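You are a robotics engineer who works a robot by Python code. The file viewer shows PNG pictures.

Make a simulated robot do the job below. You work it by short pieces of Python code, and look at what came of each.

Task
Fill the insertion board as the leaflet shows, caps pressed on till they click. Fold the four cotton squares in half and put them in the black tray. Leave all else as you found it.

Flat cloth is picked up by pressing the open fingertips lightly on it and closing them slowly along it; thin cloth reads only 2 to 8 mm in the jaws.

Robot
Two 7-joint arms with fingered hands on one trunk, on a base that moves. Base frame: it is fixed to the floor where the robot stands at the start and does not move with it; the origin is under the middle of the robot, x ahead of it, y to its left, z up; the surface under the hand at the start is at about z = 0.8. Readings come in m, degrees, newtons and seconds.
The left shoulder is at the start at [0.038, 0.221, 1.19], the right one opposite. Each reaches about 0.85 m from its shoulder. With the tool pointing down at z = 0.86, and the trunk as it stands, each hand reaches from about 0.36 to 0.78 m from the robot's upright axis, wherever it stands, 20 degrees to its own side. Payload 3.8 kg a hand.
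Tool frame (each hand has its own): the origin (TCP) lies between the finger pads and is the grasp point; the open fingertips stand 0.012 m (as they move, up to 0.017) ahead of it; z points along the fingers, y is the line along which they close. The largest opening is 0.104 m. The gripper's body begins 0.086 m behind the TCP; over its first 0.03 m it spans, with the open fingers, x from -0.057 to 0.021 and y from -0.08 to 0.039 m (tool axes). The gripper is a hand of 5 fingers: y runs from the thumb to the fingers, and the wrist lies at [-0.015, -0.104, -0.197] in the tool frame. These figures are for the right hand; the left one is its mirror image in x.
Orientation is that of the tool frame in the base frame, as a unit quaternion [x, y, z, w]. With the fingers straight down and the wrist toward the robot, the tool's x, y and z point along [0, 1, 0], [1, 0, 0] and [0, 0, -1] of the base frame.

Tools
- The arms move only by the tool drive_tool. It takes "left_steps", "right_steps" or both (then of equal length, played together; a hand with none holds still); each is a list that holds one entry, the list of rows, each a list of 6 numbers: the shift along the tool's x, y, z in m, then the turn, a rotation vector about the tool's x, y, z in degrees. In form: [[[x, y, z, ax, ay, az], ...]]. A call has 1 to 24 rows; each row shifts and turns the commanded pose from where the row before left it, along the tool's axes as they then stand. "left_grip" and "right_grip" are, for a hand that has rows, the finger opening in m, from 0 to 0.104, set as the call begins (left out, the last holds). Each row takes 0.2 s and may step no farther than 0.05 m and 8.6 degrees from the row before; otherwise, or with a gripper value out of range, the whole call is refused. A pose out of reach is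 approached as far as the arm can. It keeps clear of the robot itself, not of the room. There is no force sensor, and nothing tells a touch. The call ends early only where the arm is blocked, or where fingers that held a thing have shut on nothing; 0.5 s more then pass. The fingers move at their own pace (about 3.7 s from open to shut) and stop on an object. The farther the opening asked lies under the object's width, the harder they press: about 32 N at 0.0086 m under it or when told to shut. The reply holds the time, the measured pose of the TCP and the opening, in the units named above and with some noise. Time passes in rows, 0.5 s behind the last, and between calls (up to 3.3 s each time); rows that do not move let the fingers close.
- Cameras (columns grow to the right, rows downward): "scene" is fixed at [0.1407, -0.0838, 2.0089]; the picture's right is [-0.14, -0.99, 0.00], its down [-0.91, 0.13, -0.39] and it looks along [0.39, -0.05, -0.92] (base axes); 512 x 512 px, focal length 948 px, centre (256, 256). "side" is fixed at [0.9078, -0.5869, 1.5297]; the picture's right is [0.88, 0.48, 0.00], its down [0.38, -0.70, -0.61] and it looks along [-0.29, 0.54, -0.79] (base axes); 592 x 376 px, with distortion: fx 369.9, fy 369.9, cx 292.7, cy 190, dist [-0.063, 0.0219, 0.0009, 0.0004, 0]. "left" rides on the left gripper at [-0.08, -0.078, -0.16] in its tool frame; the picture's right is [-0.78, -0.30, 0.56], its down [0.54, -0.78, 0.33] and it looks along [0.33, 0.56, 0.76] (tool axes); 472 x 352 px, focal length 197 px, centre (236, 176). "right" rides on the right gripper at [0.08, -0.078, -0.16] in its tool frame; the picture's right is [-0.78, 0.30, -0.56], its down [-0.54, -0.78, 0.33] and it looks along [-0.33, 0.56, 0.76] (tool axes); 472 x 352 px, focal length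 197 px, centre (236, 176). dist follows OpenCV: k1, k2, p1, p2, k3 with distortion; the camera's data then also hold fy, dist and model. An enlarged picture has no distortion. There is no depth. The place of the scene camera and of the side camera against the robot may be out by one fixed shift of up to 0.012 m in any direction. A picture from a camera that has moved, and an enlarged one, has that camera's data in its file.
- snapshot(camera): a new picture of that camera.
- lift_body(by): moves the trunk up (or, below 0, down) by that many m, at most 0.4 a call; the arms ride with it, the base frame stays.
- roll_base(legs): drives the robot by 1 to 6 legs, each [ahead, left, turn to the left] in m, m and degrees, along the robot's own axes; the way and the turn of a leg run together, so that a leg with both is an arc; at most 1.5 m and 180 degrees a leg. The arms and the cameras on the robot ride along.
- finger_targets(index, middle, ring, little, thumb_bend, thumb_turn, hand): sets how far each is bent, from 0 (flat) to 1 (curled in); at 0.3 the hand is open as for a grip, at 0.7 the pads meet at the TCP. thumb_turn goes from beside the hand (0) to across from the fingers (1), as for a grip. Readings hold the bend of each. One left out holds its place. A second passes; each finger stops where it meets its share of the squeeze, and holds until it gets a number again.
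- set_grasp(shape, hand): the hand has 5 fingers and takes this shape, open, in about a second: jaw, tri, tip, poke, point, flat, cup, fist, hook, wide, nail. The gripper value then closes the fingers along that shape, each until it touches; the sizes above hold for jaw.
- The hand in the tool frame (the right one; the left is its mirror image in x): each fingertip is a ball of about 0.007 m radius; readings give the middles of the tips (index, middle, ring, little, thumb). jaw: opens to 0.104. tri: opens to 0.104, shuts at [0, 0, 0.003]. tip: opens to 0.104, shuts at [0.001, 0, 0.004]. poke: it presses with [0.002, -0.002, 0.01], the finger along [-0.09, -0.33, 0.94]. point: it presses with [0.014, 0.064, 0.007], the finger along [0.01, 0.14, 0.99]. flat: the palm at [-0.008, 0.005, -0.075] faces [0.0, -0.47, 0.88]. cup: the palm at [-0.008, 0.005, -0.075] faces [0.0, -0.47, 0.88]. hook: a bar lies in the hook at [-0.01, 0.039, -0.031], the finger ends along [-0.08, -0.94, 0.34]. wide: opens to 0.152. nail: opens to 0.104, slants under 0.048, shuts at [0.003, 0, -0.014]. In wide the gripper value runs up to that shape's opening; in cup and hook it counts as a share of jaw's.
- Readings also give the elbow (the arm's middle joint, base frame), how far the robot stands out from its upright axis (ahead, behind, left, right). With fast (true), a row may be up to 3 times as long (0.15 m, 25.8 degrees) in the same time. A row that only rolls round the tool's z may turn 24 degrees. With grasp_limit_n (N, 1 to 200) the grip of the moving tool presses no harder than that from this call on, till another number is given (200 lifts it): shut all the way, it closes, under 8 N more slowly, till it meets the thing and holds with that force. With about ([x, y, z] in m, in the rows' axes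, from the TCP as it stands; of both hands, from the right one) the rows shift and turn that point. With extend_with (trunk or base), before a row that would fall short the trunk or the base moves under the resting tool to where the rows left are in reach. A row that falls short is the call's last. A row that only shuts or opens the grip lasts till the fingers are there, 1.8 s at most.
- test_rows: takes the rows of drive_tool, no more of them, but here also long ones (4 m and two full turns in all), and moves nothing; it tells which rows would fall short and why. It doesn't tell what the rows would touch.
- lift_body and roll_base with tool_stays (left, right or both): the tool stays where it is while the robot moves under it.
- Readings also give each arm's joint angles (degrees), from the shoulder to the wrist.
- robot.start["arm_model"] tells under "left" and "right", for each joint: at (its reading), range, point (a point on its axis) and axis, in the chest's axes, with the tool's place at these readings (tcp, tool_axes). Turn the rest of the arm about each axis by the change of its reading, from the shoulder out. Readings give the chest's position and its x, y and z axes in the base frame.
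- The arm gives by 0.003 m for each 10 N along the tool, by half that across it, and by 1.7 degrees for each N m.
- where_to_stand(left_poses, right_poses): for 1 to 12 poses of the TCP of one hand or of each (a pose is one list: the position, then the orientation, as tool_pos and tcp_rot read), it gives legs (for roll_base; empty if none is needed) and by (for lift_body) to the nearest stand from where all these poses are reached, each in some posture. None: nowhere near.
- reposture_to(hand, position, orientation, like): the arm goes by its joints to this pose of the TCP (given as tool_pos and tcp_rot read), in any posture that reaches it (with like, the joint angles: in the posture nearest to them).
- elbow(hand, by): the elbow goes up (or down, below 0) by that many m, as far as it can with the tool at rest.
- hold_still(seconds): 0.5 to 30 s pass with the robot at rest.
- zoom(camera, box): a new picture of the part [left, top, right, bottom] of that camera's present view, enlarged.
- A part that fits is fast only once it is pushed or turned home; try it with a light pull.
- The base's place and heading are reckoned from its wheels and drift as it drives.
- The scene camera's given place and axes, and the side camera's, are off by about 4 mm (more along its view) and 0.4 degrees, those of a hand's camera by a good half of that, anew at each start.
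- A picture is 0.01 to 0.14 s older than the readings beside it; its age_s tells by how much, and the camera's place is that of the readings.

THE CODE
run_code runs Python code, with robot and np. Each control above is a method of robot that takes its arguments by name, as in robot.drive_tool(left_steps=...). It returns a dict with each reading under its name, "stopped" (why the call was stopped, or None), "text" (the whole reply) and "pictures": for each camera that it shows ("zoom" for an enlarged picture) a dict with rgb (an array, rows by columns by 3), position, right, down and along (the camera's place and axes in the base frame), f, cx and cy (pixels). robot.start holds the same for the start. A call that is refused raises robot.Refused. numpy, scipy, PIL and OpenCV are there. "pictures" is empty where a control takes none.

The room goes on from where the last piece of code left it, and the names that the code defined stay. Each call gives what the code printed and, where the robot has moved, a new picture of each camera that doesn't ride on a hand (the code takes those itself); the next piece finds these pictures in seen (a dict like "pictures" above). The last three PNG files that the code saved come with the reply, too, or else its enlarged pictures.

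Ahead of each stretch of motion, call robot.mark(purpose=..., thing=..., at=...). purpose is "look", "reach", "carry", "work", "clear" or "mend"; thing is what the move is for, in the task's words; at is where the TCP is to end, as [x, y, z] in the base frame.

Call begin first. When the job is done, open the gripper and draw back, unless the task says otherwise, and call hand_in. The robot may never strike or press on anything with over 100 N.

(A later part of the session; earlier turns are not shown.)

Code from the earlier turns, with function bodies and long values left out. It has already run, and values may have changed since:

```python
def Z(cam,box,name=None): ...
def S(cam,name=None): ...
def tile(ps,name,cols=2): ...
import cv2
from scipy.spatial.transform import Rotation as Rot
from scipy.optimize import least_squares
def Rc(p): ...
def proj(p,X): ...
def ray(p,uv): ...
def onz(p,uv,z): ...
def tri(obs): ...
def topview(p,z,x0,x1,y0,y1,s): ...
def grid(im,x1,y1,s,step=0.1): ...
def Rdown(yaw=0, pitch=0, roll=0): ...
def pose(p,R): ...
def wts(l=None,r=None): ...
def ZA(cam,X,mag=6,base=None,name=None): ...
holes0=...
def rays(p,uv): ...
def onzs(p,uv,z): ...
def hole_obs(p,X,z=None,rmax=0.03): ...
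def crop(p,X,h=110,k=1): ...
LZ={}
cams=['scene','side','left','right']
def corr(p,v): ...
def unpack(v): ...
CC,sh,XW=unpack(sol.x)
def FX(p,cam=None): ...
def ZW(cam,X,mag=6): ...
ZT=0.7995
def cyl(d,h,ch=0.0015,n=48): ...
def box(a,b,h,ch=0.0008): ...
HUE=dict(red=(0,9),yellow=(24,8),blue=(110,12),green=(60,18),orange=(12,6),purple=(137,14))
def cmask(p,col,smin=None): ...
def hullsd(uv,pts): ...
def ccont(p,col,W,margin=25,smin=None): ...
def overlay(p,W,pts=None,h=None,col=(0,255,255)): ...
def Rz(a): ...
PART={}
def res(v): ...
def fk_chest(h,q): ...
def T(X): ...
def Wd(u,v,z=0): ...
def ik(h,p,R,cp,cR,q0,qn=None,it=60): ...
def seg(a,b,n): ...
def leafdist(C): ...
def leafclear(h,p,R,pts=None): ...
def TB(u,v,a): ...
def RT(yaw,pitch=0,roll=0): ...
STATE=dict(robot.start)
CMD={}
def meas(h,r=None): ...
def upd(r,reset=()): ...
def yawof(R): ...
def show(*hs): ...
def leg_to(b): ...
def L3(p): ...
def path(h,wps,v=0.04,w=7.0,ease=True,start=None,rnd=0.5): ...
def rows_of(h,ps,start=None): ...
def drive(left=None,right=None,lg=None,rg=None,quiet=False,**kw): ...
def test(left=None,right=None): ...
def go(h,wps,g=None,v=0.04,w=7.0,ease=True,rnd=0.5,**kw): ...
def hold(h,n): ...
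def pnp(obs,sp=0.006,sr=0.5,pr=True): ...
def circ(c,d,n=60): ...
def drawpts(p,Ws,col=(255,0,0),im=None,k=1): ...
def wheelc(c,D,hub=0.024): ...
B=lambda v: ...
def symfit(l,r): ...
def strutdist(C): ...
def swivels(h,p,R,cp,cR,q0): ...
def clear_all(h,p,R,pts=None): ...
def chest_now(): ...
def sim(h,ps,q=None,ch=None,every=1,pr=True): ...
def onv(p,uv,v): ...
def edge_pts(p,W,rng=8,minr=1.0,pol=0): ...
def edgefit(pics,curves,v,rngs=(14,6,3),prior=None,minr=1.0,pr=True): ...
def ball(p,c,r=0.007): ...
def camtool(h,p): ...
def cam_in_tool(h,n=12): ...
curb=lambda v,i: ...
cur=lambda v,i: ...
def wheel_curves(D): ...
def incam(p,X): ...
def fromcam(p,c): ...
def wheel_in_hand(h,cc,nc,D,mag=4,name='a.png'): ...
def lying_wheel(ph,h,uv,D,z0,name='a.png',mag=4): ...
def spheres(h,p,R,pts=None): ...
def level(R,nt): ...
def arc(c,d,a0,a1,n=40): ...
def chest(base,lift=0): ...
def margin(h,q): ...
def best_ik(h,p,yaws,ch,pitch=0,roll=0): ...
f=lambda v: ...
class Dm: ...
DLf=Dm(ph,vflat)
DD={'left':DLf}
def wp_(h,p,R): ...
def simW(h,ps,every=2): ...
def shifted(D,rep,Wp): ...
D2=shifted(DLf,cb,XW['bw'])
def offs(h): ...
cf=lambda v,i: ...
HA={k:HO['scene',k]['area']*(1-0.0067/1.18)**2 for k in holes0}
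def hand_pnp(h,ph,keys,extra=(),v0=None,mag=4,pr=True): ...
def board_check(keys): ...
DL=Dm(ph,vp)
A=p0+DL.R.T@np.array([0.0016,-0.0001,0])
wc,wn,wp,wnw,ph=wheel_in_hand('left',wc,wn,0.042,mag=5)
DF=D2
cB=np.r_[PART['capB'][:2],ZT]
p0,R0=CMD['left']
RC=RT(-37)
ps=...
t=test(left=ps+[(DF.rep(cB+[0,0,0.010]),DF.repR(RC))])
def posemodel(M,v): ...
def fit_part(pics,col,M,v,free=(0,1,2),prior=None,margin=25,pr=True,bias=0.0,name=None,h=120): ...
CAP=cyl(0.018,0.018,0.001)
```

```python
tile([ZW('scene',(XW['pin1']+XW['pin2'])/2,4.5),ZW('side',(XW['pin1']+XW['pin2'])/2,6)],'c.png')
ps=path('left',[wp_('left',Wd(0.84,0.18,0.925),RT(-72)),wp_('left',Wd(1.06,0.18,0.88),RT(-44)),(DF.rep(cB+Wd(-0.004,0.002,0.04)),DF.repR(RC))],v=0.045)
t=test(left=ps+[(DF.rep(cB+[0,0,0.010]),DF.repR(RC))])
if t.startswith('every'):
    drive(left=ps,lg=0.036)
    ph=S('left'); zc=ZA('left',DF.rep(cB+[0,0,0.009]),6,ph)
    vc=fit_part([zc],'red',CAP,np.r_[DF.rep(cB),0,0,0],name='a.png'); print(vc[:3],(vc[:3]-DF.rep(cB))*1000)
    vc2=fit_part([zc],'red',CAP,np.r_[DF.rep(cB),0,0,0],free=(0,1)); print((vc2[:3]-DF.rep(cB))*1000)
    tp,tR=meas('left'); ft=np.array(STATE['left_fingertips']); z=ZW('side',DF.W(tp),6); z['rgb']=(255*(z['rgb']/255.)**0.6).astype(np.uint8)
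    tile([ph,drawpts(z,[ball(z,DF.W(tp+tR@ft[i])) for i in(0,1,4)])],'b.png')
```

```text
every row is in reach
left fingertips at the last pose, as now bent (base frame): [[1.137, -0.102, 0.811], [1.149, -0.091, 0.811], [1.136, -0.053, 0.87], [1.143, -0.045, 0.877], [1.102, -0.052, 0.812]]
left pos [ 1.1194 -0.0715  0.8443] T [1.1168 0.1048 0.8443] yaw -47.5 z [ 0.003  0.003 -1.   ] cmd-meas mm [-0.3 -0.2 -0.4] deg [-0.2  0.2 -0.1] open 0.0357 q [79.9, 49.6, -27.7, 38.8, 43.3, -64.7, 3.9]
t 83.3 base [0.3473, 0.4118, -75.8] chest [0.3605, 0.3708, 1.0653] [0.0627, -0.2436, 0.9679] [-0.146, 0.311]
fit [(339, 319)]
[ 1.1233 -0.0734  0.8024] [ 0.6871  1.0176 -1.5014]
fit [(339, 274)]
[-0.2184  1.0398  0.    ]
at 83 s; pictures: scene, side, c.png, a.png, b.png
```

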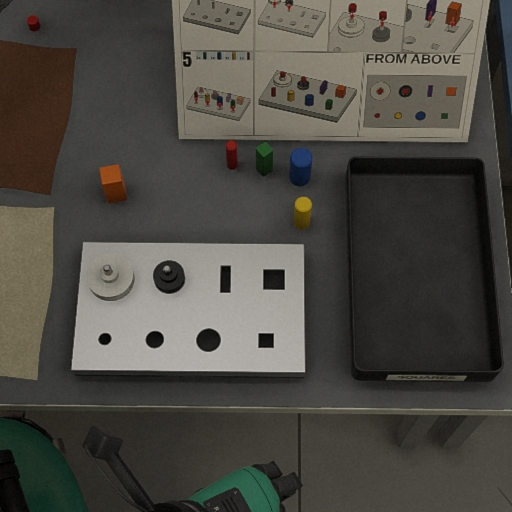

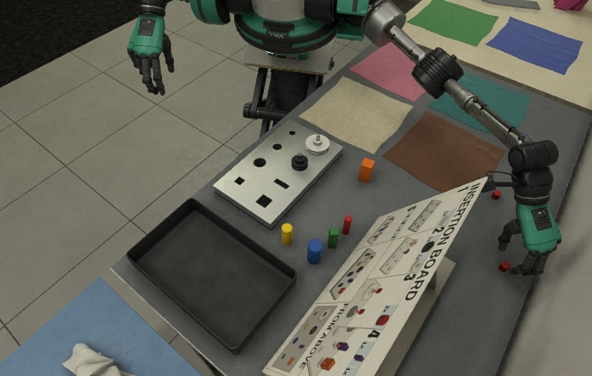

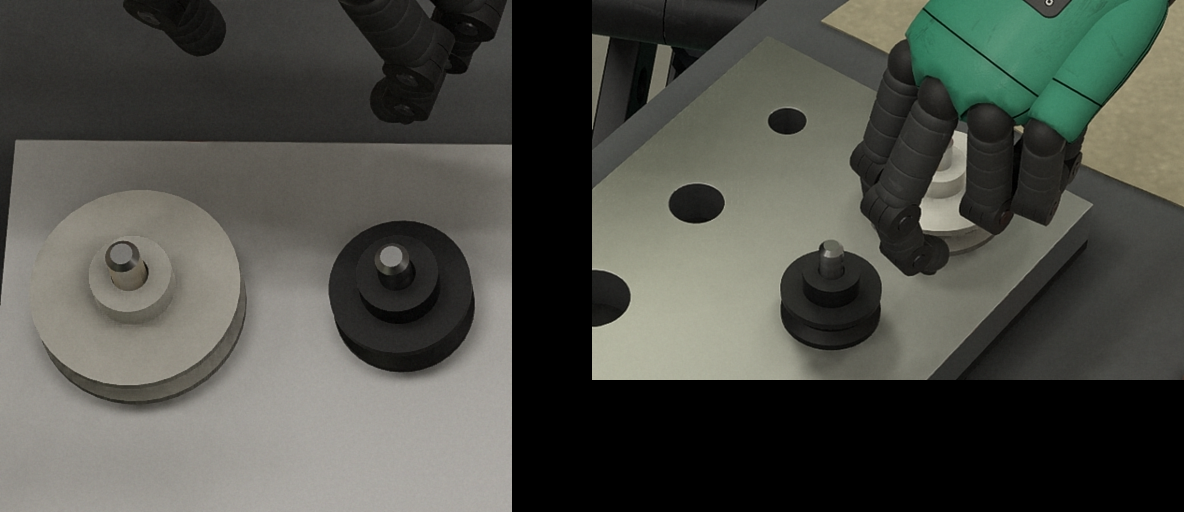

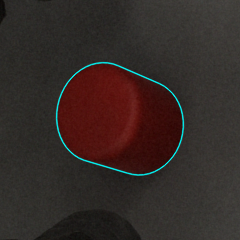

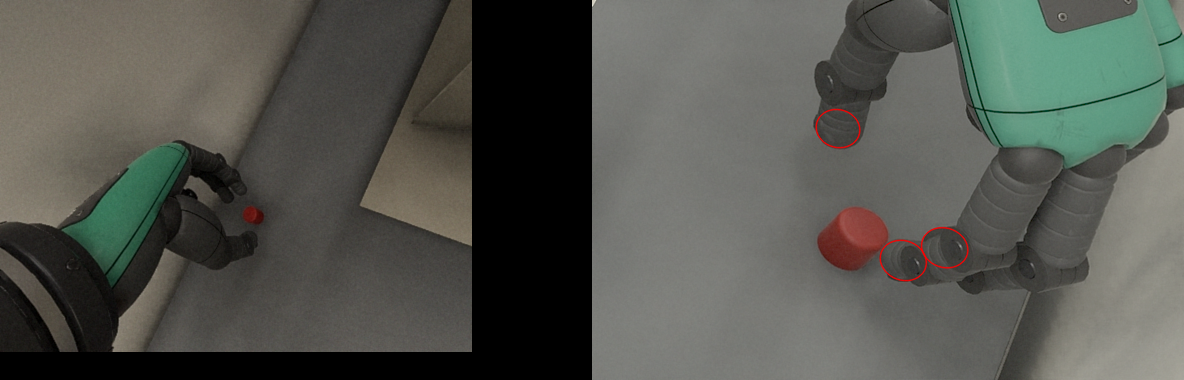

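```python
p0,R0=CMD['left']
capr=vc2[:3].copy()
G=capr+[0,0,0.0138]+offs('left')*[1,1,0]
drive(left=path('left',[(G+[0,0,0.016],R0),(G,R0)],v=0.013))
drive(left=hold('left',1),lg=0.0,grasp_limit_n=28); print(STATE['left_fingertips'])
ph=S('left'); zc=ZA('left',capr+[0,0,0.009],6,ph)
vc=fit_part([zc],'red',CAP,np.r_[capr,0,0,0],free=(0,1),name='a.png'); print((vc[:3]-capr)*1000)
tp,tR=meas('left'); ft=np.array(STATE['left_fingertips']); print([tp+tR@ft[i]-vc[:3] for i in(0,1,4)])
z=ZW('side',DF.W(tp),6); tile([zc,z],'b.png')
```

```text
left pos [ 1.1221 -0.0745  0.8187] T [1.1199 0.1023 0.8187] yaw -47.5 z [ 0.003  0.003 -1.   ] cmd-meas mm [-0.   0.9 -1. ] deg [-0.2  0.2 -0.1] open 0.0357 q [79.2, 48.0, -27.5, 35.0, 43.2, -61.0, 2.5]
t 84.6 base [0.3474, 0.4118, -75.8] chest [0.3605, 0.3707, 1.0653] [0.0626, -0.2437, 0.9678] [-0.146, 0.311]
left pos [ 1.1221 -0.0743  0.8192] T [1.1199 0.1025 0.8192] yaw -47.5 z [ 0.004  0.001 -1.   ] cmd-meas mm [-0.   0.7 -1.5] deg [-0.1  0.2 -0.1] open 0.0066 q [79.2, 48.0, -27.5, 35.1, 43.2, -61.1, 2.5]
t 86.5 base [0.3473, 0.4118, -75.8] chest [0.3603, 0.3708, 1.0653] [0.0625, -0.2436, 0.9679] [-0.146, 0.311]
[[-0.01, 0.0047, 0.0034], [0.0081, 0.0118, 0.0039], [0.0245, -0.0074, -0.0613], [0.0356, -0.0081, -0.0675], [0.002, -0.0118, 0.0024]]
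fit [(401, 73)]
[1.7105 1.3084 0.    ]
[array([-0.0062, -0.0124,  0.0118]), array([ 0.0119, -0.0054,  0.0114]), array([-0.0085,  0.0078,  0.0129])]
at 86 s; pictures: scene, side, a.png, b.png
```

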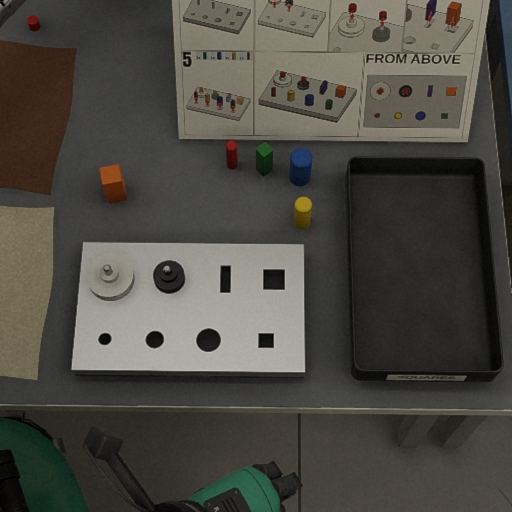

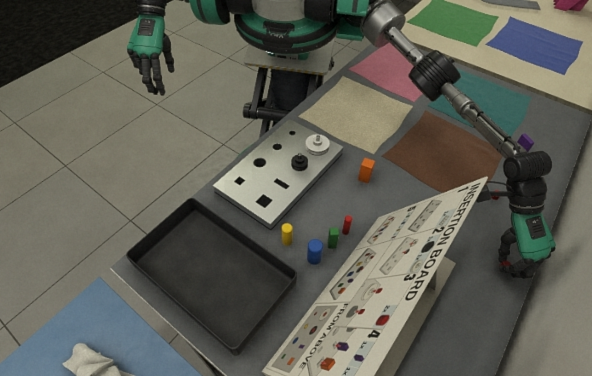

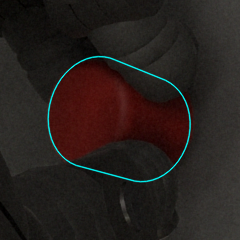

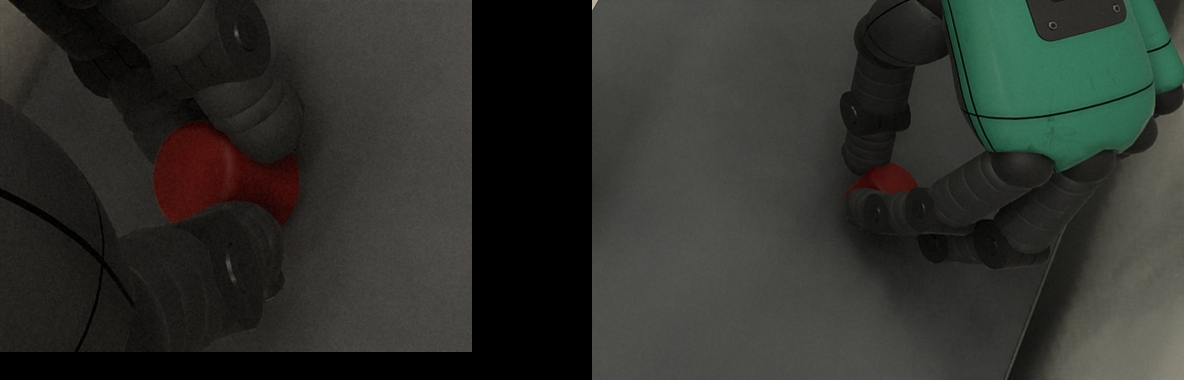

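```python
def part_in_hand(h,col,M,cc,Rcc,mag=6,free=(0,1,2,3,4),sp=0.002,sa=4,name='a.png',extra=(),D=None,h_=130):
    ph=S(h); c=fromcam(ph,cc); R=Rc(ph).T@Rcc
    if D is not None: c=D.W(c); R=D.R@R
    z=ZA(h,(fromcam(ph,cc)+Rc(ph).T@Rcc@M.mean(0)),mag,ph); zz=D.pic(z) if D is not None else z
    Mw=M@R.T
    pics=[zz]+[ZW(k,c+Mw.mean(0),6) for k in extra]
    pri=lambda w:np.r_[(w[:3]-c)/sp,np.degrees(w[3:6]*10)/sa]
    v=fit_part(pics,col,Mw,np.r_[c,0,0,0],free=free,prior=pri,margin=14,name=name,h=h_)
    Rn=Rot.from_rotvec(v[3:6]*10).as_matrix()@R
    print('part',v[:3],'axis',Rn[:,2].round(3),'yaw %.1f'%np.degrees(np.arctan2(Rn[1,0],Rn[0,0])),'shift mm',((v[:3]-c)*1000).round(1))
    return incam(zz,v[:3]),Rc(zz)@Rn,v[:3],Rn,ph
cc=incam(ph,vc[:3]); Rcc=Rc(ph)@np.eye(3)
cc,Rcc,cp_,cR_,ph=part_in_hand('left','red',CAP,cc,Rcc)
p0,R0=CMD['left']
robot.mark(purpose='carry',thing='red cap',at=L3(DL.rep(XW['pin2'])))
drive(left=path('left',[(p0+[0,0,0.016],R0),(p0+Wd(-0.02,0.015,0.026),R0)],v=0.012)); print(STATE['left_fingertips'])
cc,Rcc,cp_,cR_,ph=part_in_hand('left','red',CAP,cc,Rcc,name='b.png')
```

```text
fit [(404, 203)]
part [ 1.1217 -0.0737  0.8067] axis [0.046 0.143 0.989] yaw -0.2 shift mm [-2.4 -1.6  2.8]
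left pos [ 1.1046 -0.0562  0.8448] T [1.0998 0.1176 0.8448] yaw -47.5 z [ 0.004  0.001 -1.   ] cmd-meas mm [ 0.1  0.5 -1.1] deg [-0.1  0.2 -0.1] open 0.0066 q [70.7, 54.9, -24.8, 52.2, 45.6, -67.8, 9.8]
t 88.1 base [0.3474, 0.4118, -75.8] chest [0.3604, 0.3706, 1.0653] [0.0626, -0.2437, 0.9678] [-0.146, 0.311]
[[-0.0043, -0.0078, -0.0029], [0.008, 0.0169, 0.0057], [0.025, -0.0044, -0.066], [0.0372, -0.0048, -0.0697], [0.0043, -0.0074, 0.0003]]
fit [(234, 113)]
part [ 1.1079 -0.0571  0.8322] axis [ 0.107 -0.013  0.994] yaw 0.5 shift mm [ 3.7 -1.3 -0. ]
at 88 s; pictures: scene, side, a.png, b.png
```

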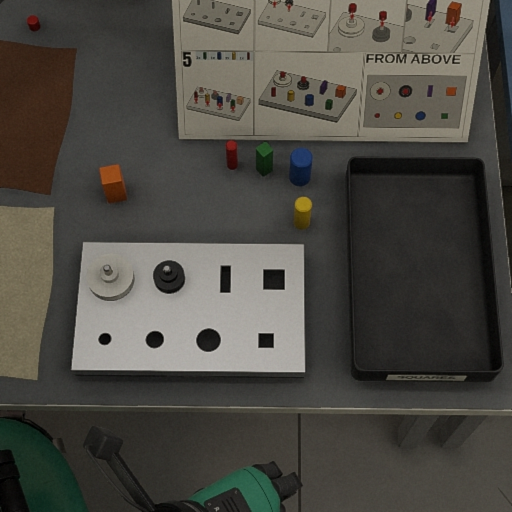

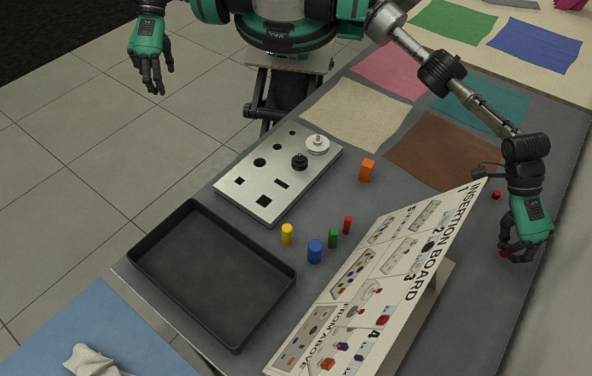

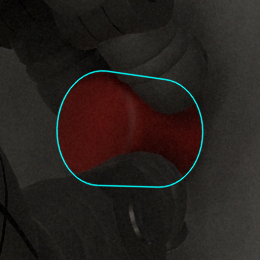

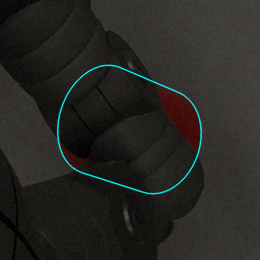

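```python
tp,tR=meas('left'); ph=S('left')
g=lambda p,k=0.55:(255*(p['rgb']/255.)**k).astype(np.uint8)
tile([g(ZA('left',tp,5,ph)),g(ZW('side',DF.W(tp),6))],'a.png'); print(STATE['left_bend'])
```

```text
[0.75, 0.61, 1.0, 1.0, 0.66, 1.0]
at 88 s; pictures: a.png
```

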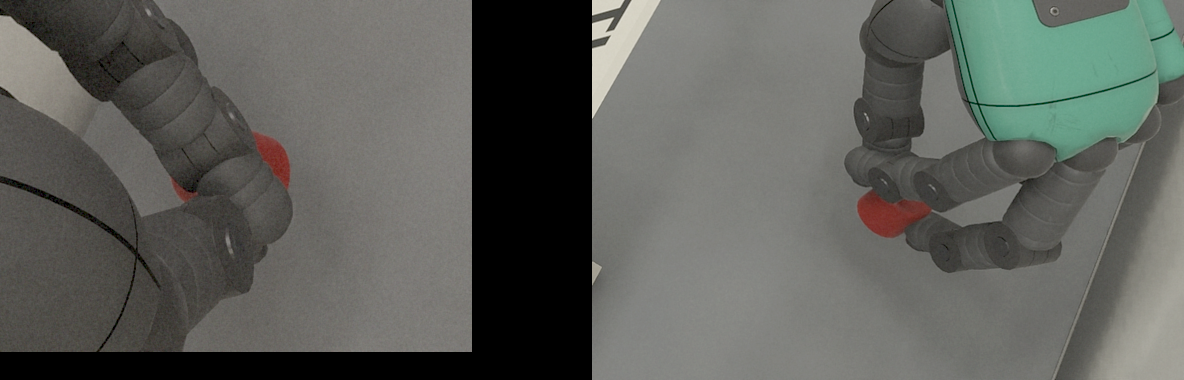

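```python
cc0,Rcc0=cc,Rcc
cc,Rcc,cp_,cR_,ph=part_in_hand('left','red',CAP,cc,Rcc,extra=('side',),D=DF,sp=0.003,sa=15,name='a.png')
cc,Rcc,cp_,cR_,ph=part_in_hand('left','red',CAP,cc,Rcc,extra=('side',),D=DF,sp=0.003,sa=15,name='a.png')
print('TCP W',DF.W(tp),'cap in tool',tR.T@(DF.rep(cp_)-tp),tR.T@cR_[:,2])
```

```text
fit [(231, 110), (165, 88)]
part [ 1.1317 -0.042   0.8249] axis [0.13  0.026 0.991] yaw 1.8 shift mm [ 1.6 -0.2 -2.9]
fit [(231, 107), (167, 85)]
part [ 1.1316 -0.042   0.825 ] axis [0.131 0.027 0.991] yaw 1.8 shift mm [-0.1 -0.   0.1]
TCP W [ 1.1267 -0.041   0.8404] cap in tool [0.0028 0.0041 0.0154] [ 0.1186  0.0698 -0.9903]
at 88 s; pictures: a.png
```

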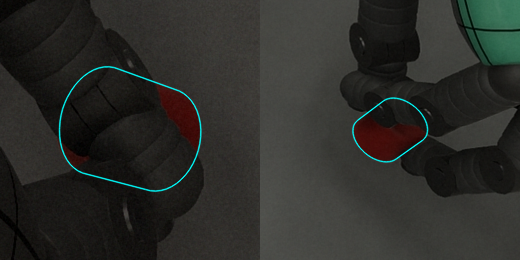

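```python
p0,R0=CMD['left']
robot.mark(purpose='mend',thing='red cap',at=L3(p0-[0,0,0.0245]))
drive(left=[(p0-[0,0,z],R0) for z in(0.008,0.016,0.022,0.0245)])
drive(left=hold('left',1),lg=0.034); print(STATE['left_fingertips'])
ph=S('left'); c0=DF.rep(np.r_[cp_[:2],ZT]); zc=ZA('left',c0+[0,0,0.009],6,ph)
vc=fit_part([zc],'red',CAP,np.r_[c0,0,0,0],free=(0,1),name='a.png'); print((vc[:3]-c0)*1000)
tp,tR=meas('left'); print('cap base in tool',tR.T@(vc[:3]-tp))
tile([g(zc),g(ZW('side',DF.W(tp),6))],'b.png')
```

```text
left pos [ 1.1043 -0.0562  0.8209] T [1.0995 0.1176 0.8209] yaw -47.5 z [ 0.004  0.001 -1.   ] cmd-meas mm [ 0.4  0.5 -1.7] deg [-0.1  0.2 -0.1] open 0.006 q [68.6, 55.1, -26.6, 51.5, 47.1, -64.4, 10.5]
t 90.2 base [0.3473, 0.4118, -75.8] chest [0.3601, 0.3714, 1.0665] [0.0622, -0.2423, 0.9682] [-0.146, 0.311]
left pos [ 1.1042 -0.0563  0.8208] T [1.0994 0.1174 0.8208] yaw -47.5 z [ 0.004  0.001 -1.   ] cmd-meas mm [ 0.5  0.6 -1.6] deg [-0.1  0.2 -0.1] open 0.0348 q [68.6, 55.0, -26.6, 51.5, 47.1, -64.4, 10.5]
t 91.8 base [0.3474, 0.4118, -75.8] chest [0.3601, 0.3714, 1.0665] [0.0622, -0.2423, 0.9682] [-0.146, 0.311]
[[-0.0091, 0.0243, 0.0034], [0.0086, 0.0254, 0.0038], [0.0257, -0.0071, -0.0564], [0.0375, -0.0083, -0.0627], [0.0001, -0.0239, 0.0029]]
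fit [(367, 264)]
[ 3.773 -1.732  0.   ]
cap base in tool [0.0048 0.0081 0.0169]
at 92 s; pictures: scene, side, a.png, b.png
```

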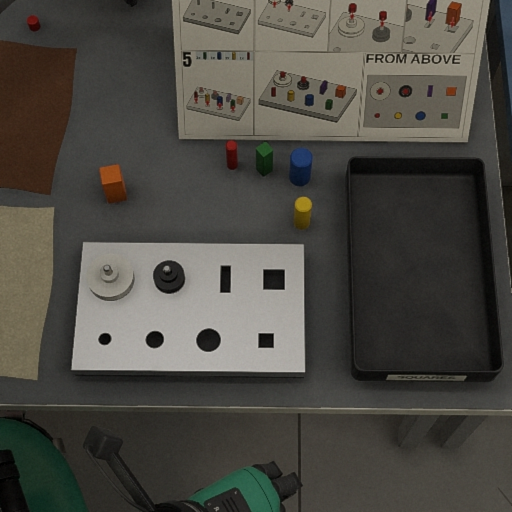

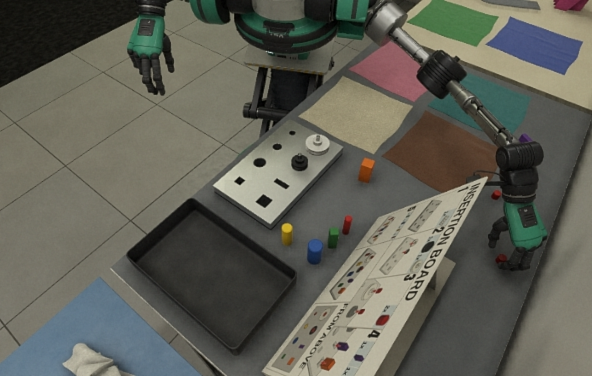

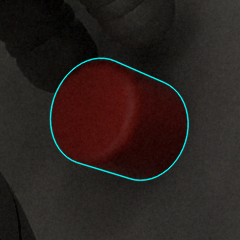

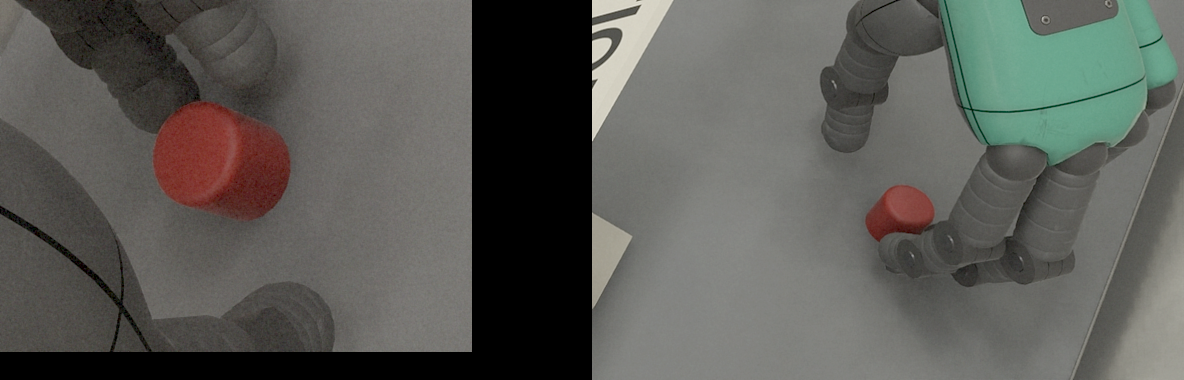

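```python
CAP=cyl(0.0179,0.0178,0.001)
zsd=ZW('side',DF.W(vc[:3]),6)
vs=fit_part([zsd],'red',CAP,np.r_[DF.W(vc[:3]),0,0,0],free=(0,1)); print('side W',vs[:3])
vh=fit_part([zc],'red',CAP,np.r_[vc[:3],0,0,0],free=(0,1,2)); print('hand free z',tR.T@(vh[:3]-tp))
ft=np.array(STATE['left_fingertips'])
zg=dict(zc,rgb=g(zc)); zsg=dict(zsd,rgb=g(zsd))
tile([drawpts(zg,[ball(zg,tp+tR@ft[i],0.0066) for i in(0,1,4)]),drawpts(zsg,[ball(zsg,DF.W(tp+tR@ft[i]),0.0066) for i in(0,1,4)])],'a.png')
print('side: in tool',tR.T@(DF.rep(vs[:3])-tp))
```

```text
fit [(170, 112)]
side W [ 1.1356 -0.0446  0.7995]
fit [(367, 271)]
hand free z [0.0045 0.0079 0.0163]
side: in tool [0.0042 0.0089 0.0169]
at 92 s; pictures: a.png
```

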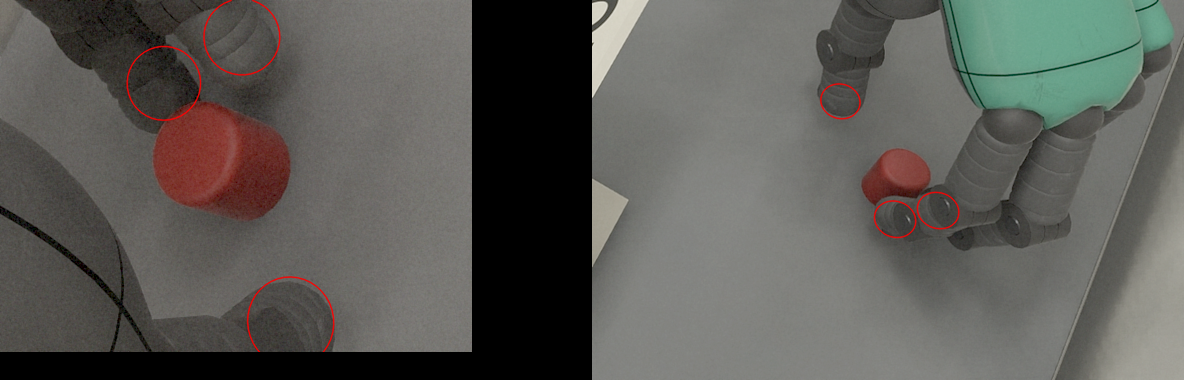

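```python
p0,R0=CMD['left']; G=p0+R0@np.array([0.0043,0.0075,0.0034])
drive(left=[(p0+(G-p0)*0.6,R0),(G,R0)],quiet=True)
drive(left=hold('left',1),lg=0.009,grasp_limit_n=24); print(STATE['left_fingertips'],STATE['left_bend'])
ph=S('left'); cc=incam(ph,vc[:3]); Rcc=Rc(ph)@np.eye(3)
cc,Rcc,cp_,cR_,ph=part_in_hand('left','red',CAP,cc,Rcc,extra=('side',),D=DF,sp=0.002,sa=2,name='a.png')
tp,tR=meas('left'); print('cap in tool',tR.T@(DF.rep(cp_)-tp),tR.T@cR_[:,2])
tile([g(ZA('left',tp,6,ph)),g(ZW('side',DF.W(tp),6))],'b.png')
```

```text
left pos [ 1.1125 -0.0587  0.8176] T [1.108  0.1164 0.8176] yaw -47.5 z [ 0.004  0.001 -1.   ] cmd-meas mm [ 0.4  0.4 -1.8] deg [-0.1  0.2 -0.1] open 0.0111 q [71.0, 53.4, -27.0, 47.0, 46.6, -63.2, 8.0]
t 93.9 base [0.3473, 0.4118, -75.8] chest [0.3601, 0.3714, 1.0665] [0.0622, -0.2423, 0.9682] [-0.146, 0.311]
[[-0.0073, 0.0112, 0.0041], [0.0089, 0.0121, 0.0035], [0.0245, -0.0069, -0.06], [0.0357, -0.0081, -0.0655], [0.0, -0.0127, 0.0018]] [0.67, 0.66, 0.98, 0.99, 0.65, 1.0]
fit [(386, 178), (177, 89)]
part [ 1.135  -0.0423  0.8004] axis [ 0.061 -0.025  0.998] yaw 1.7 shift mm [-0.5  1.4  0.9]
cap in tool [ 0.0009 -0.0006  0.0127] [ 0.0321  0.0613 -0.9975]
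at 94 s; pictures: scene, side, a.png, b.png
```

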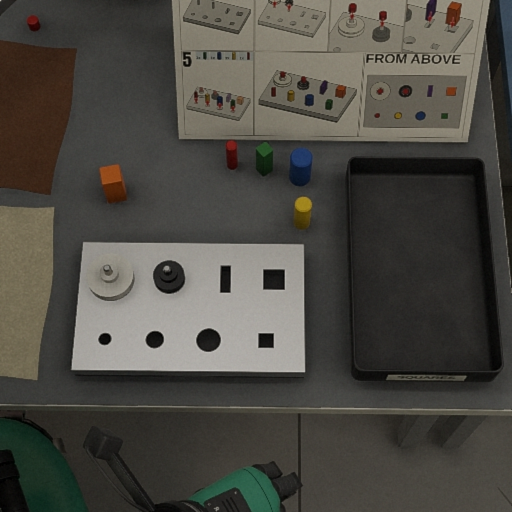

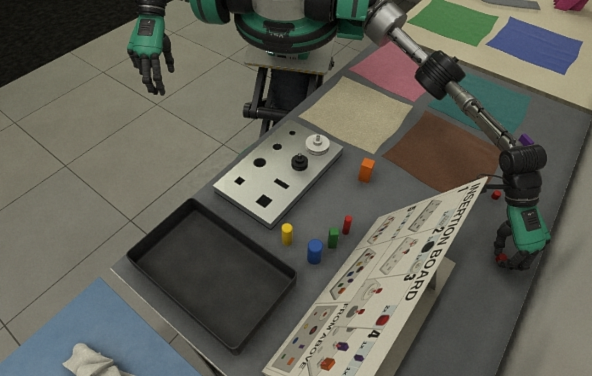

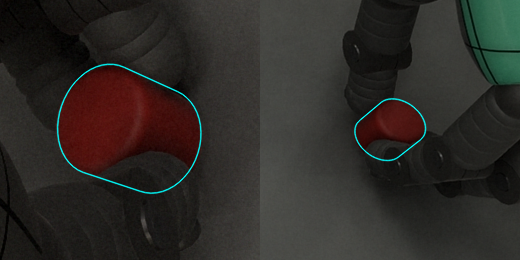

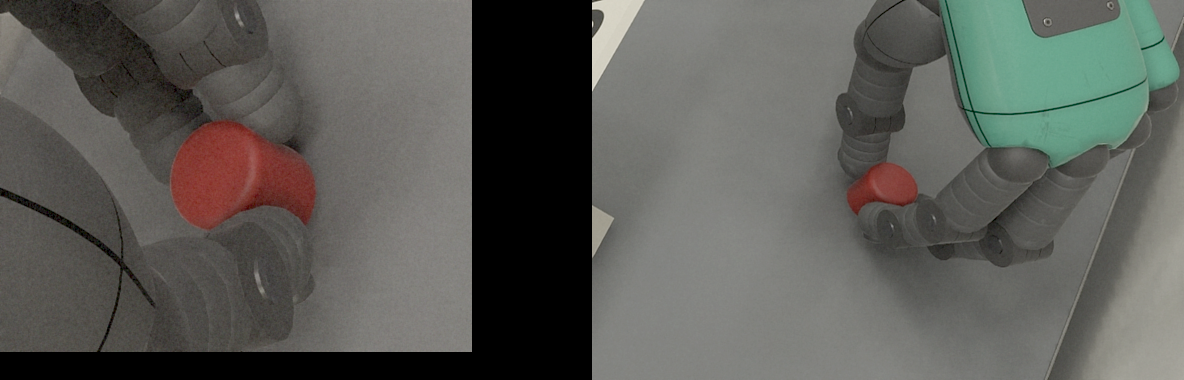

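```python
p0,R0=CMD['left']
robot.mark(purpose='carry',thing='red cap',at=L3(DL.rep(XW['pin2'])))
drive(left=path('left',[(p0+[0,0,0.016],R0),(p0+Wd(-0.02,0.015,0.026),R0)],v=0.012)); print(STATE['left_fingertips'])
cc,Rcc,cp_,cR_,ph=part_in_hand('left','red',CAP,cc,Rcc,extra=('side',),D=DF,sp=0.002,sa=5,name='a.png')
tp,tR=meas('left'); ct=tR.T@(DF.rep(cp_)-tp); at=tR.T@DF.R.T@cR_[:,2]; print('cap in tool',ct,at)
```

```text
left pos [ 1.0947 -0.0406  0.8438] T [1.0875 0.1315 0.8438] yaw -47.5 z [ 0.006  0.002 -1.   ] cmd-meas mm [ 0.8  0.2 -2. ] deg [-0.1  0.3 -0.1] open 0.0111 q [64.5, 59.6, -24.5, 60.4, 49.0, -68.2, 14.0]
t 95.3 base [0.3473, 0.4118, -75.8] chest [0.3601, 0.3714, 1.0665] [0.0622, -0.2423, 0.9682] [-0.146, 0.311]
[[-0.0083, 0.0109, 0.0045], [0.0089, 0.0121, 0.0035], [0.0254, -0.005, -0.0646], [0.0369, -0.006, -0.0695], [0.0, -0.0144, 0.0034]]
fit [(386, 199), (177, 94)]
part [ 1.116  -0.0238  0.8267] axis [ 0.088 -0.069  0.994] yaw 1.8 shift mm [-0.9  1.   0. ]
cap in tool [ 0.001  -0.0017  0.0127] [ 0.0208  0.1123 -0.9934]
at 95 s; pictures: scene, side, a.png
```

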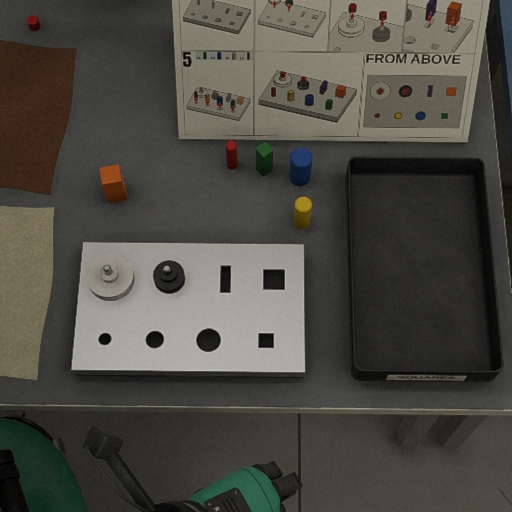

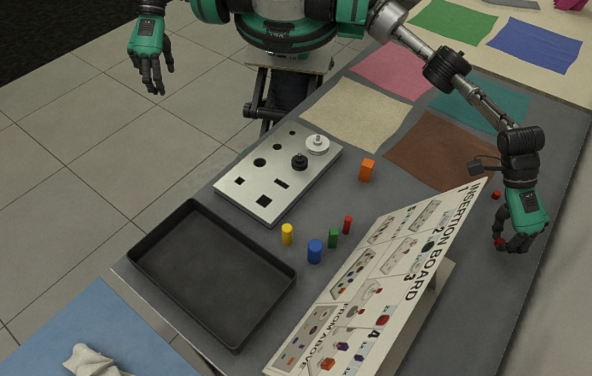

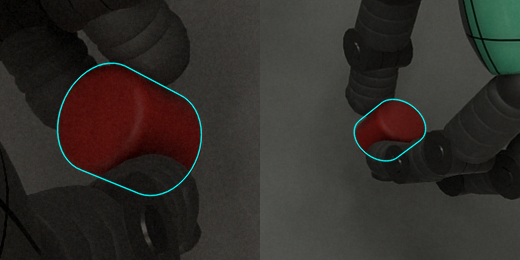

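```python
RP=level(RT(-115),at); DD['left']=DLf
H=XW['pin2']+[0,0,0.010]-RP@ct
ps=path('left',[wp_('left',Wd(1.03,0.19,0.87),RT(-48)),wp_('left',Wd(0.84,0.17,0.915),RT(-75,3)),(DL.rep(H+Wd(0.04,0.0,0.012)),DL.repR(level(RT(-110),at))),(DL.rep(H),DL.repR(RP))],v=0.04)
simW('left',ps,3); t=test(left=ps+[(DL.rep(H-[0,0,0.035]),DL.repR(RP))])
def near_board(h,col,M,target,keys=None,extra=('scene','side'),sa=5,sp=0.002,mag=6,h_=130):
    global cc,Rcc,ph
    ph=S(h); o,vp=hand_pnp(h,ph,keys or list(holes0),v0=DN[h].v(ph),pr=False); DN[h]=Dm(ph,vp); print('holes used',len(o),'corr',(vp[:3]*1000).round(1),np.degrees(vp[3:]).round(2))
    cc,Rcc,c,R,ph=part_in_hand(h,col,M,cc,Rcc,extra=extra,D=DN[h],sp=sp,sa=sa,mag=mag,h_=h_)
    print('base off target mm',((c-target)*1000).round(2),'tilt deg',np.degrees(R[:2,2]).round(1))
    return c,R
DN={'left':DL}
if t.startswith('every'):
    drive(left=ps); print(STATE['left_fingertips'])
    c,R=near_board('left','red',CAP,XW['pin2'])
    tile([ph,g(ZW('scene',c,6)),g(ZW('side',c,6))],'b.png',3)
```

```text
0 [1.088 0.161 0.848] e 0.000 leaf 0.057(0) strut 0.145(0) wall 0.056 low 0.068 [ 58.  64. -22.  68.  54. -69.  15.] elb [0.81 0.48 0.98]
3 [0.986 0.185 0.88 ] e 0.000 leaf 0.084(7) strut 0.142(9) wall 0.156 low 0.101 [ 25.  96. -12.  97.  83. -52.  21.] elb [0.8  0.58 1.08]
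6 [0.878 0.172 0.905] e 0.000 leaf 0.048(9) strut 0.130(9) wall 0.265 low 0.126 [ 35. 109. -24. 115.  94. -42.  17.] elb [0.78 0.6  1.14]
9 [0.775 0.132 0.911] e 0.000 leaf 0.098(10) strut 0.152(10) wall 0.356 low 0.134 [ 27.  95.  -7. 123.  89. -51.  12.] elb [0.8  0.58 1.09]
12 [0.68  0.077 0.904] e 0.000 leaf 0.182(10) strut 0.196(10) wall 0.358 low 0.096 [ 50.  60. -22. 122.  76. -74.   1.] elb [0.8  0.48 0.95]
14 [0.628 0.07  0.891] e 0.000 leaf 0.224(10) strut 0.235(10) wall 0.366 low 0.080 [ 52.  55. -27. 124.  74. -75.  -1.] elb [0.79 0.46 0.93]
every row is in reach
left fingertips at the last pose, as now bent (base frame): [[0.596, -0.037, 0.854], [0.61, -0.048, 0.855], [0.636, -0.037, 0.922], [0.647, -0.043, 0.927], [0.618, -0.022, 0.853]]
left pos [ 0.6105 -0.033   0.8919] T [0.6081 0.0631 0.8919] yaw -125.5 z [-0.046 -0.105 -0.993] cmd-meas mm [-0.1  1.2 -0.1] deg [ 0.2  0.1 -0.2] open 0.0099 q [52.9, 55.6, -28.3, 124.2, 73.9, -73.3, -0.3]
t 99.5 base [0.3474, 0.4118, -75.8] chest [0.3599, 0.3717, 1.068] [0.0617, -0.2402, 0.9688] [-0.146, 0.311]
[[-0.0081, 0.0095, 0.0038], [0.0104, 0.0114, 0.003], [0.0253, -0.0039, -0.0659], [0.0369, -0.006, -0.0695], [0.0, -0.0144, 0.0034]]
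holes used 4 corr [15.4  3.  -0.3] [-0.12 -0.    1.73]
fit [(390, 173), (210, 76), (146, 31)]
part [ 0.6321 -0.0309  0.8782] axis [-0.064  0.075  0.995] yaw -76.2 shift mm [ 1.1 -1.1 -0.7]
base off target mm [ 1.63 -1.57  9.31] tilt deg [-3.7  4.3]
at 100 s; pictures: scene, side, a.png, b.png
```

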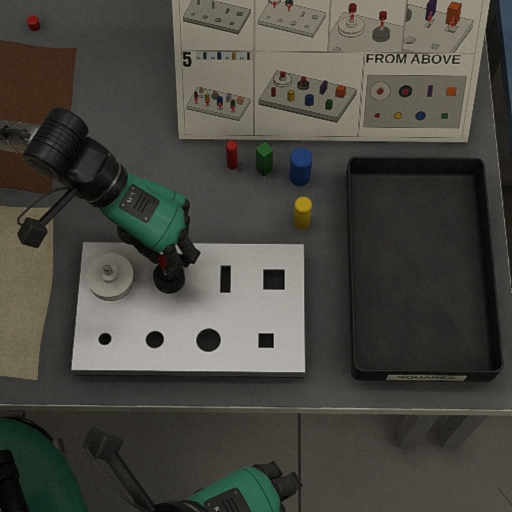

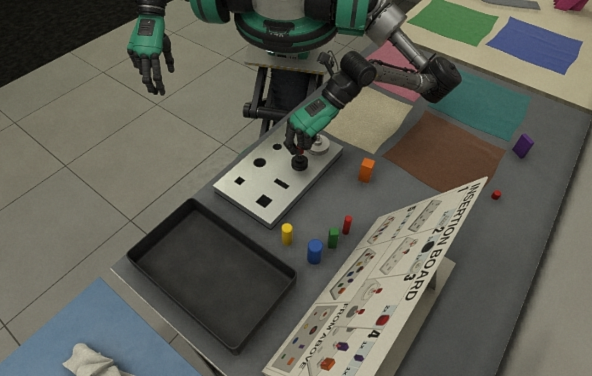

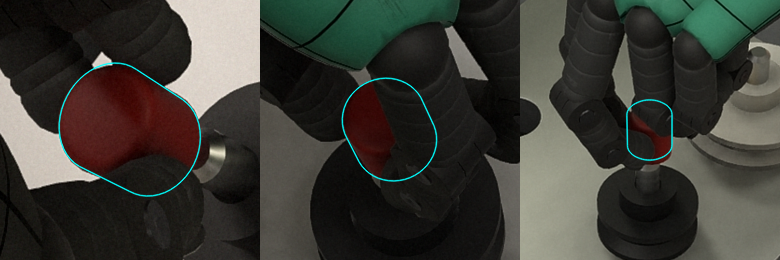

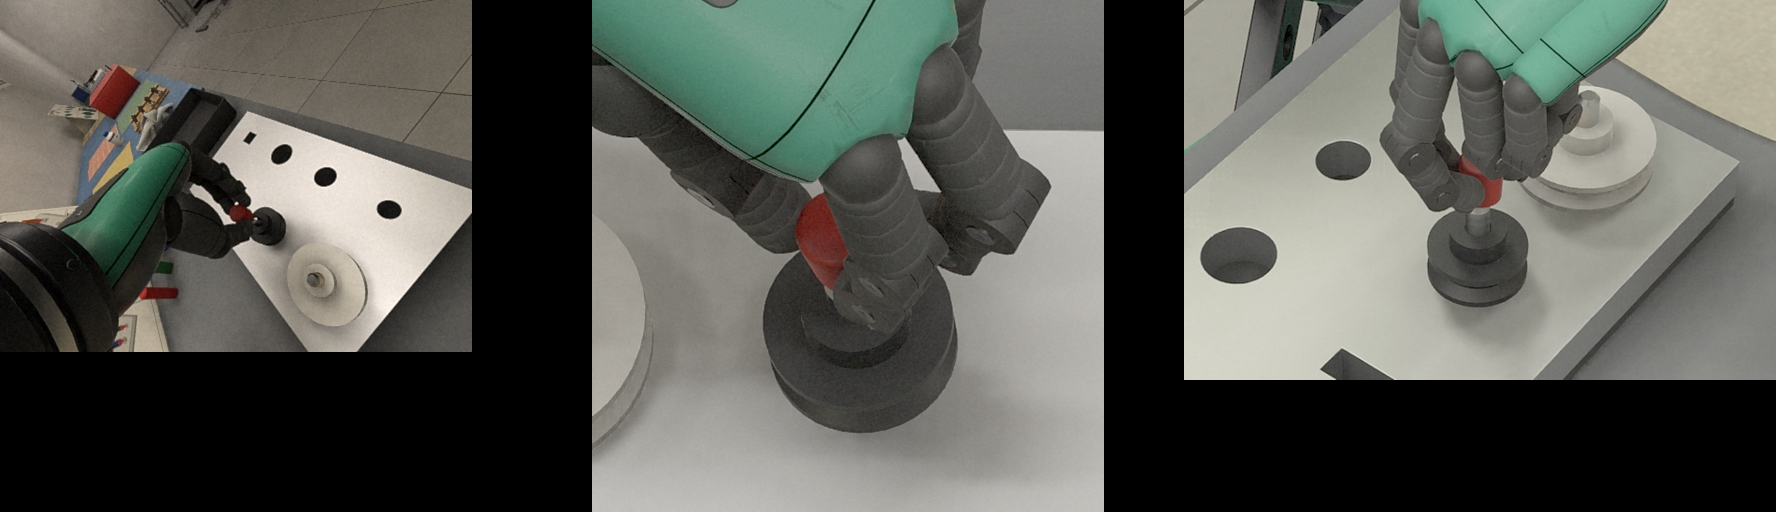

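```python
def chroma(p,col):
    im=cv2.GaussianBlur(p['rgb'].astype(np.float32),(0,0),0.9); R,G,B=im[...,0],im[...,1],im[...,2]
    return dict(red=R-np.maximum(G,B)*1.12,orange=R-np.maximum(G*1.2,B*1.2),yellow=np.minimum(R,G)-B*1.25,green=G-np.maximum(R,B)*1.05,blue=B-np.maximum(R,G)*1.0,purple=np.minimum(R,B)-G*1.08)[col]
def cmask(p,col,smin=None):
    ch=chroma(p,col); mx=cv2.dilate(ch,cv2.getStructuringElement(cv2.MORPH_ELLIPSE,(7,7)))
    thr=dict(red=10,orange=14,yellow=14,green=5,blue=7,purple=3)[col]
    m=((ch>0.47*mx)&(mx>thr)&(ch>thr*0.4)).astype(np.uint8)
    hsv=cv2.cvtColor(cv2.GaussianBlur(p['rgb'],(0,0),1.2),cv2.COLOR_RGB2HSV).astype(int); h0,dh=HUE[col]
    ok=((np.abs((hsv[...,0]-h0+90)%180-90)<=dh+2)&(hsv[...,1]>70)).astype(np.uint8)
    m&=cv2.dilate(ok,np.ones((5,5),np.uint8))
    m=cv2.morphologyEx(m,cv2.MORPH_CLOSE,np.ones((5,5),np.uint8))
    return cv2.morphologyEx(m,cv2.MORPH_OPEN,np.ones((3,3),np.uint8))
def big(p,Ws,c,h=80,k=3,hull=None,gam=0.6,col=None):
    u,v=proj(p,c)[0]; u0=int(u)-h; v0=int(v)-h
    im=cv2.copyMakeBorder(p['rgb'],h,h,h,h,cv2.BORDER_CONSTANT)[v0+h:v0+3*h,u0+h:u0+3*h]
    q=dict(p,rgb=(255*(im/255.)**gam).astype(np.uint8),cx=p['cx']-u0,cy=p['cy']-v0)
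    im=drawpts(q,Ws,col=(0,255,0),k=k)
    if hull is not None:
        uv=proj(q,hull); _,H=hullsd(uv,uv[:1]); cv2.polylines(im,[np.round((H*k-0.5)*16).astype(np.int32)],True,(0,255,255),1,cv2.LINE_AA,4)
    return im
# calibrate cap size on the one still standing
pA=[ZW('scene',XW['capA'],6),ZW('side',XW['capA'],6)]
mdl=lambda v:cyl(v[2],v[3],0.001)+[v[0],v[1],ZT]
v=np.r_[PART['capA'][:2],0.018,0.018]; pts=[ccont(p,'red',mdl(v),10) for p in pA]
s=least_squares(lambda v:np.concatenate([hullsd(proj(p,mdl(v)),q)[0]+0.5 for p,q in zip(pA,pts)]),v,x_scale=0.001,loss='soft_l1'); print(s.x*1000,np.median(np.abs(s.fun)))
CAP=cyl(s.x[2],s.x[3],0.001); capA=np.r_[s.x[:2],ZT]; CH=s.x[3]
for ex in ((),('scene','side')):
    cc1,Rcc1,c,R,ph=part_in_hand('left','red',CAP,cc,Rcc,extra=ex,D=DN['left'],sp=0.002,sa=6)
    print(((c-XW['pin2'])*1000).round(2),np.degrees(R[:2,2]).round(1))
pics=[DN['left'].pic(ZA('left',fromcam(ph,cc),6,ph)),ZW('scene',c,6),ZW('side',c,6)]
def capview(pics,c,R,pin,name='a.png'):
    tile([big(p,[circ([0,0,CH],0.0165)@R.T+c,circ(pin,0.005),circ(pin-[0,0,0.0015],0.008)],c+R[:,2]*0.005,hull=CAP@R.T+c,h=90) for p in pics],name,3)
capview(pics,c,R,XW['pin2'])
```

```text
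[1093.8336  133.2739   18.2286   17.2318] 1.0633719646774473
fit [(392, 133)]
part [ 0.632  -0.0259  0.8836] axis [-0.128  0.044  0.991] yaw -76.5 shift mm [-0.1  4.9  5.4]
[ 1.56  3.34 14.71] [-7.3  2.5]
fit [(391, 139), (203, 93), (142, 21)]
part [ 0.6321 -0.0313  0.878 ] axis [-0.044  0.084  0.995] yaw -76.1 shift mm [-0.  -0.4 -0.2]
[ 1.61 -2.01  9.06] [-2.5  4.8]
at 100 s; pictures: a.png
```

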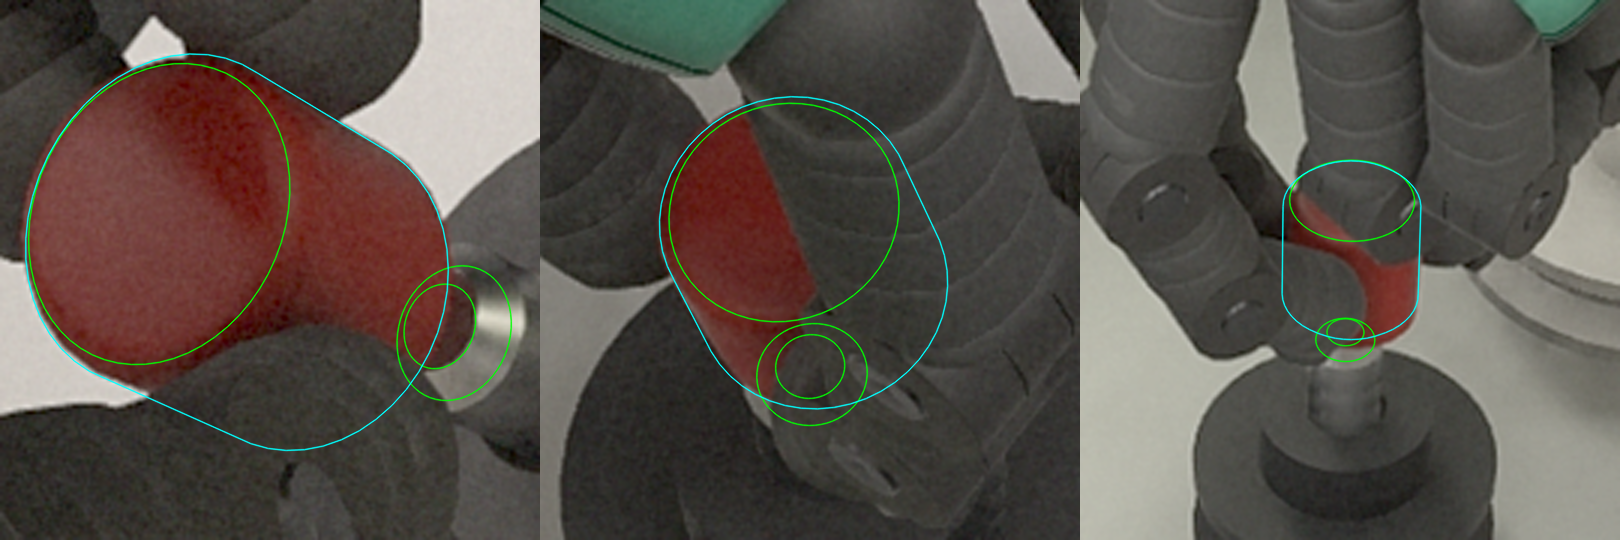

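```python
for k in ('yellow','blue','green','purple','orange'):
    oo=hole_obs(ZW('side',XW[k],6),XW[k],rmax=0.025); print('side',k,((oo['c']-XW[k])*1000).round(2),round(oo['area']/HA[k],3))
def pinc(pin): return [circ(pin,0.005),circ(pin-[0,0,0.0015],0.008),circ(pin-[0,0,0.04],0.008)]
ims=[big(FX(LZ[c_,'pin2']),pinc(XW['pin2']),XW['pin2']-[0,0,0.008],h=55,k=3) for c_ in cams]
ims+=[big(p,pinc(XW['pin1'])[:2],XW['pin1']-[0,0,0.004],h=55,k=3) for p in (ZW('scene',XW['pin1']),ZW('side',XW['pin1']),DN['left'].pic(ZA('left',DN['left'].rep(XW['pin1']),6,ph)))]
tile(ims,'a.png',4)
```

```text
side yellow [ 0.02 -0.2   0.  ] 0.984
side blue [-0.03 -0.01  0.  ] 0.989
side green [-0.03 -0.1   0.  ] 0.985
side purple [-0.08 -0.12  0.  ] 0.98
side orange [ 0.  -0.1  0. ] 0.985
at 100 s; pictures: a.png
```

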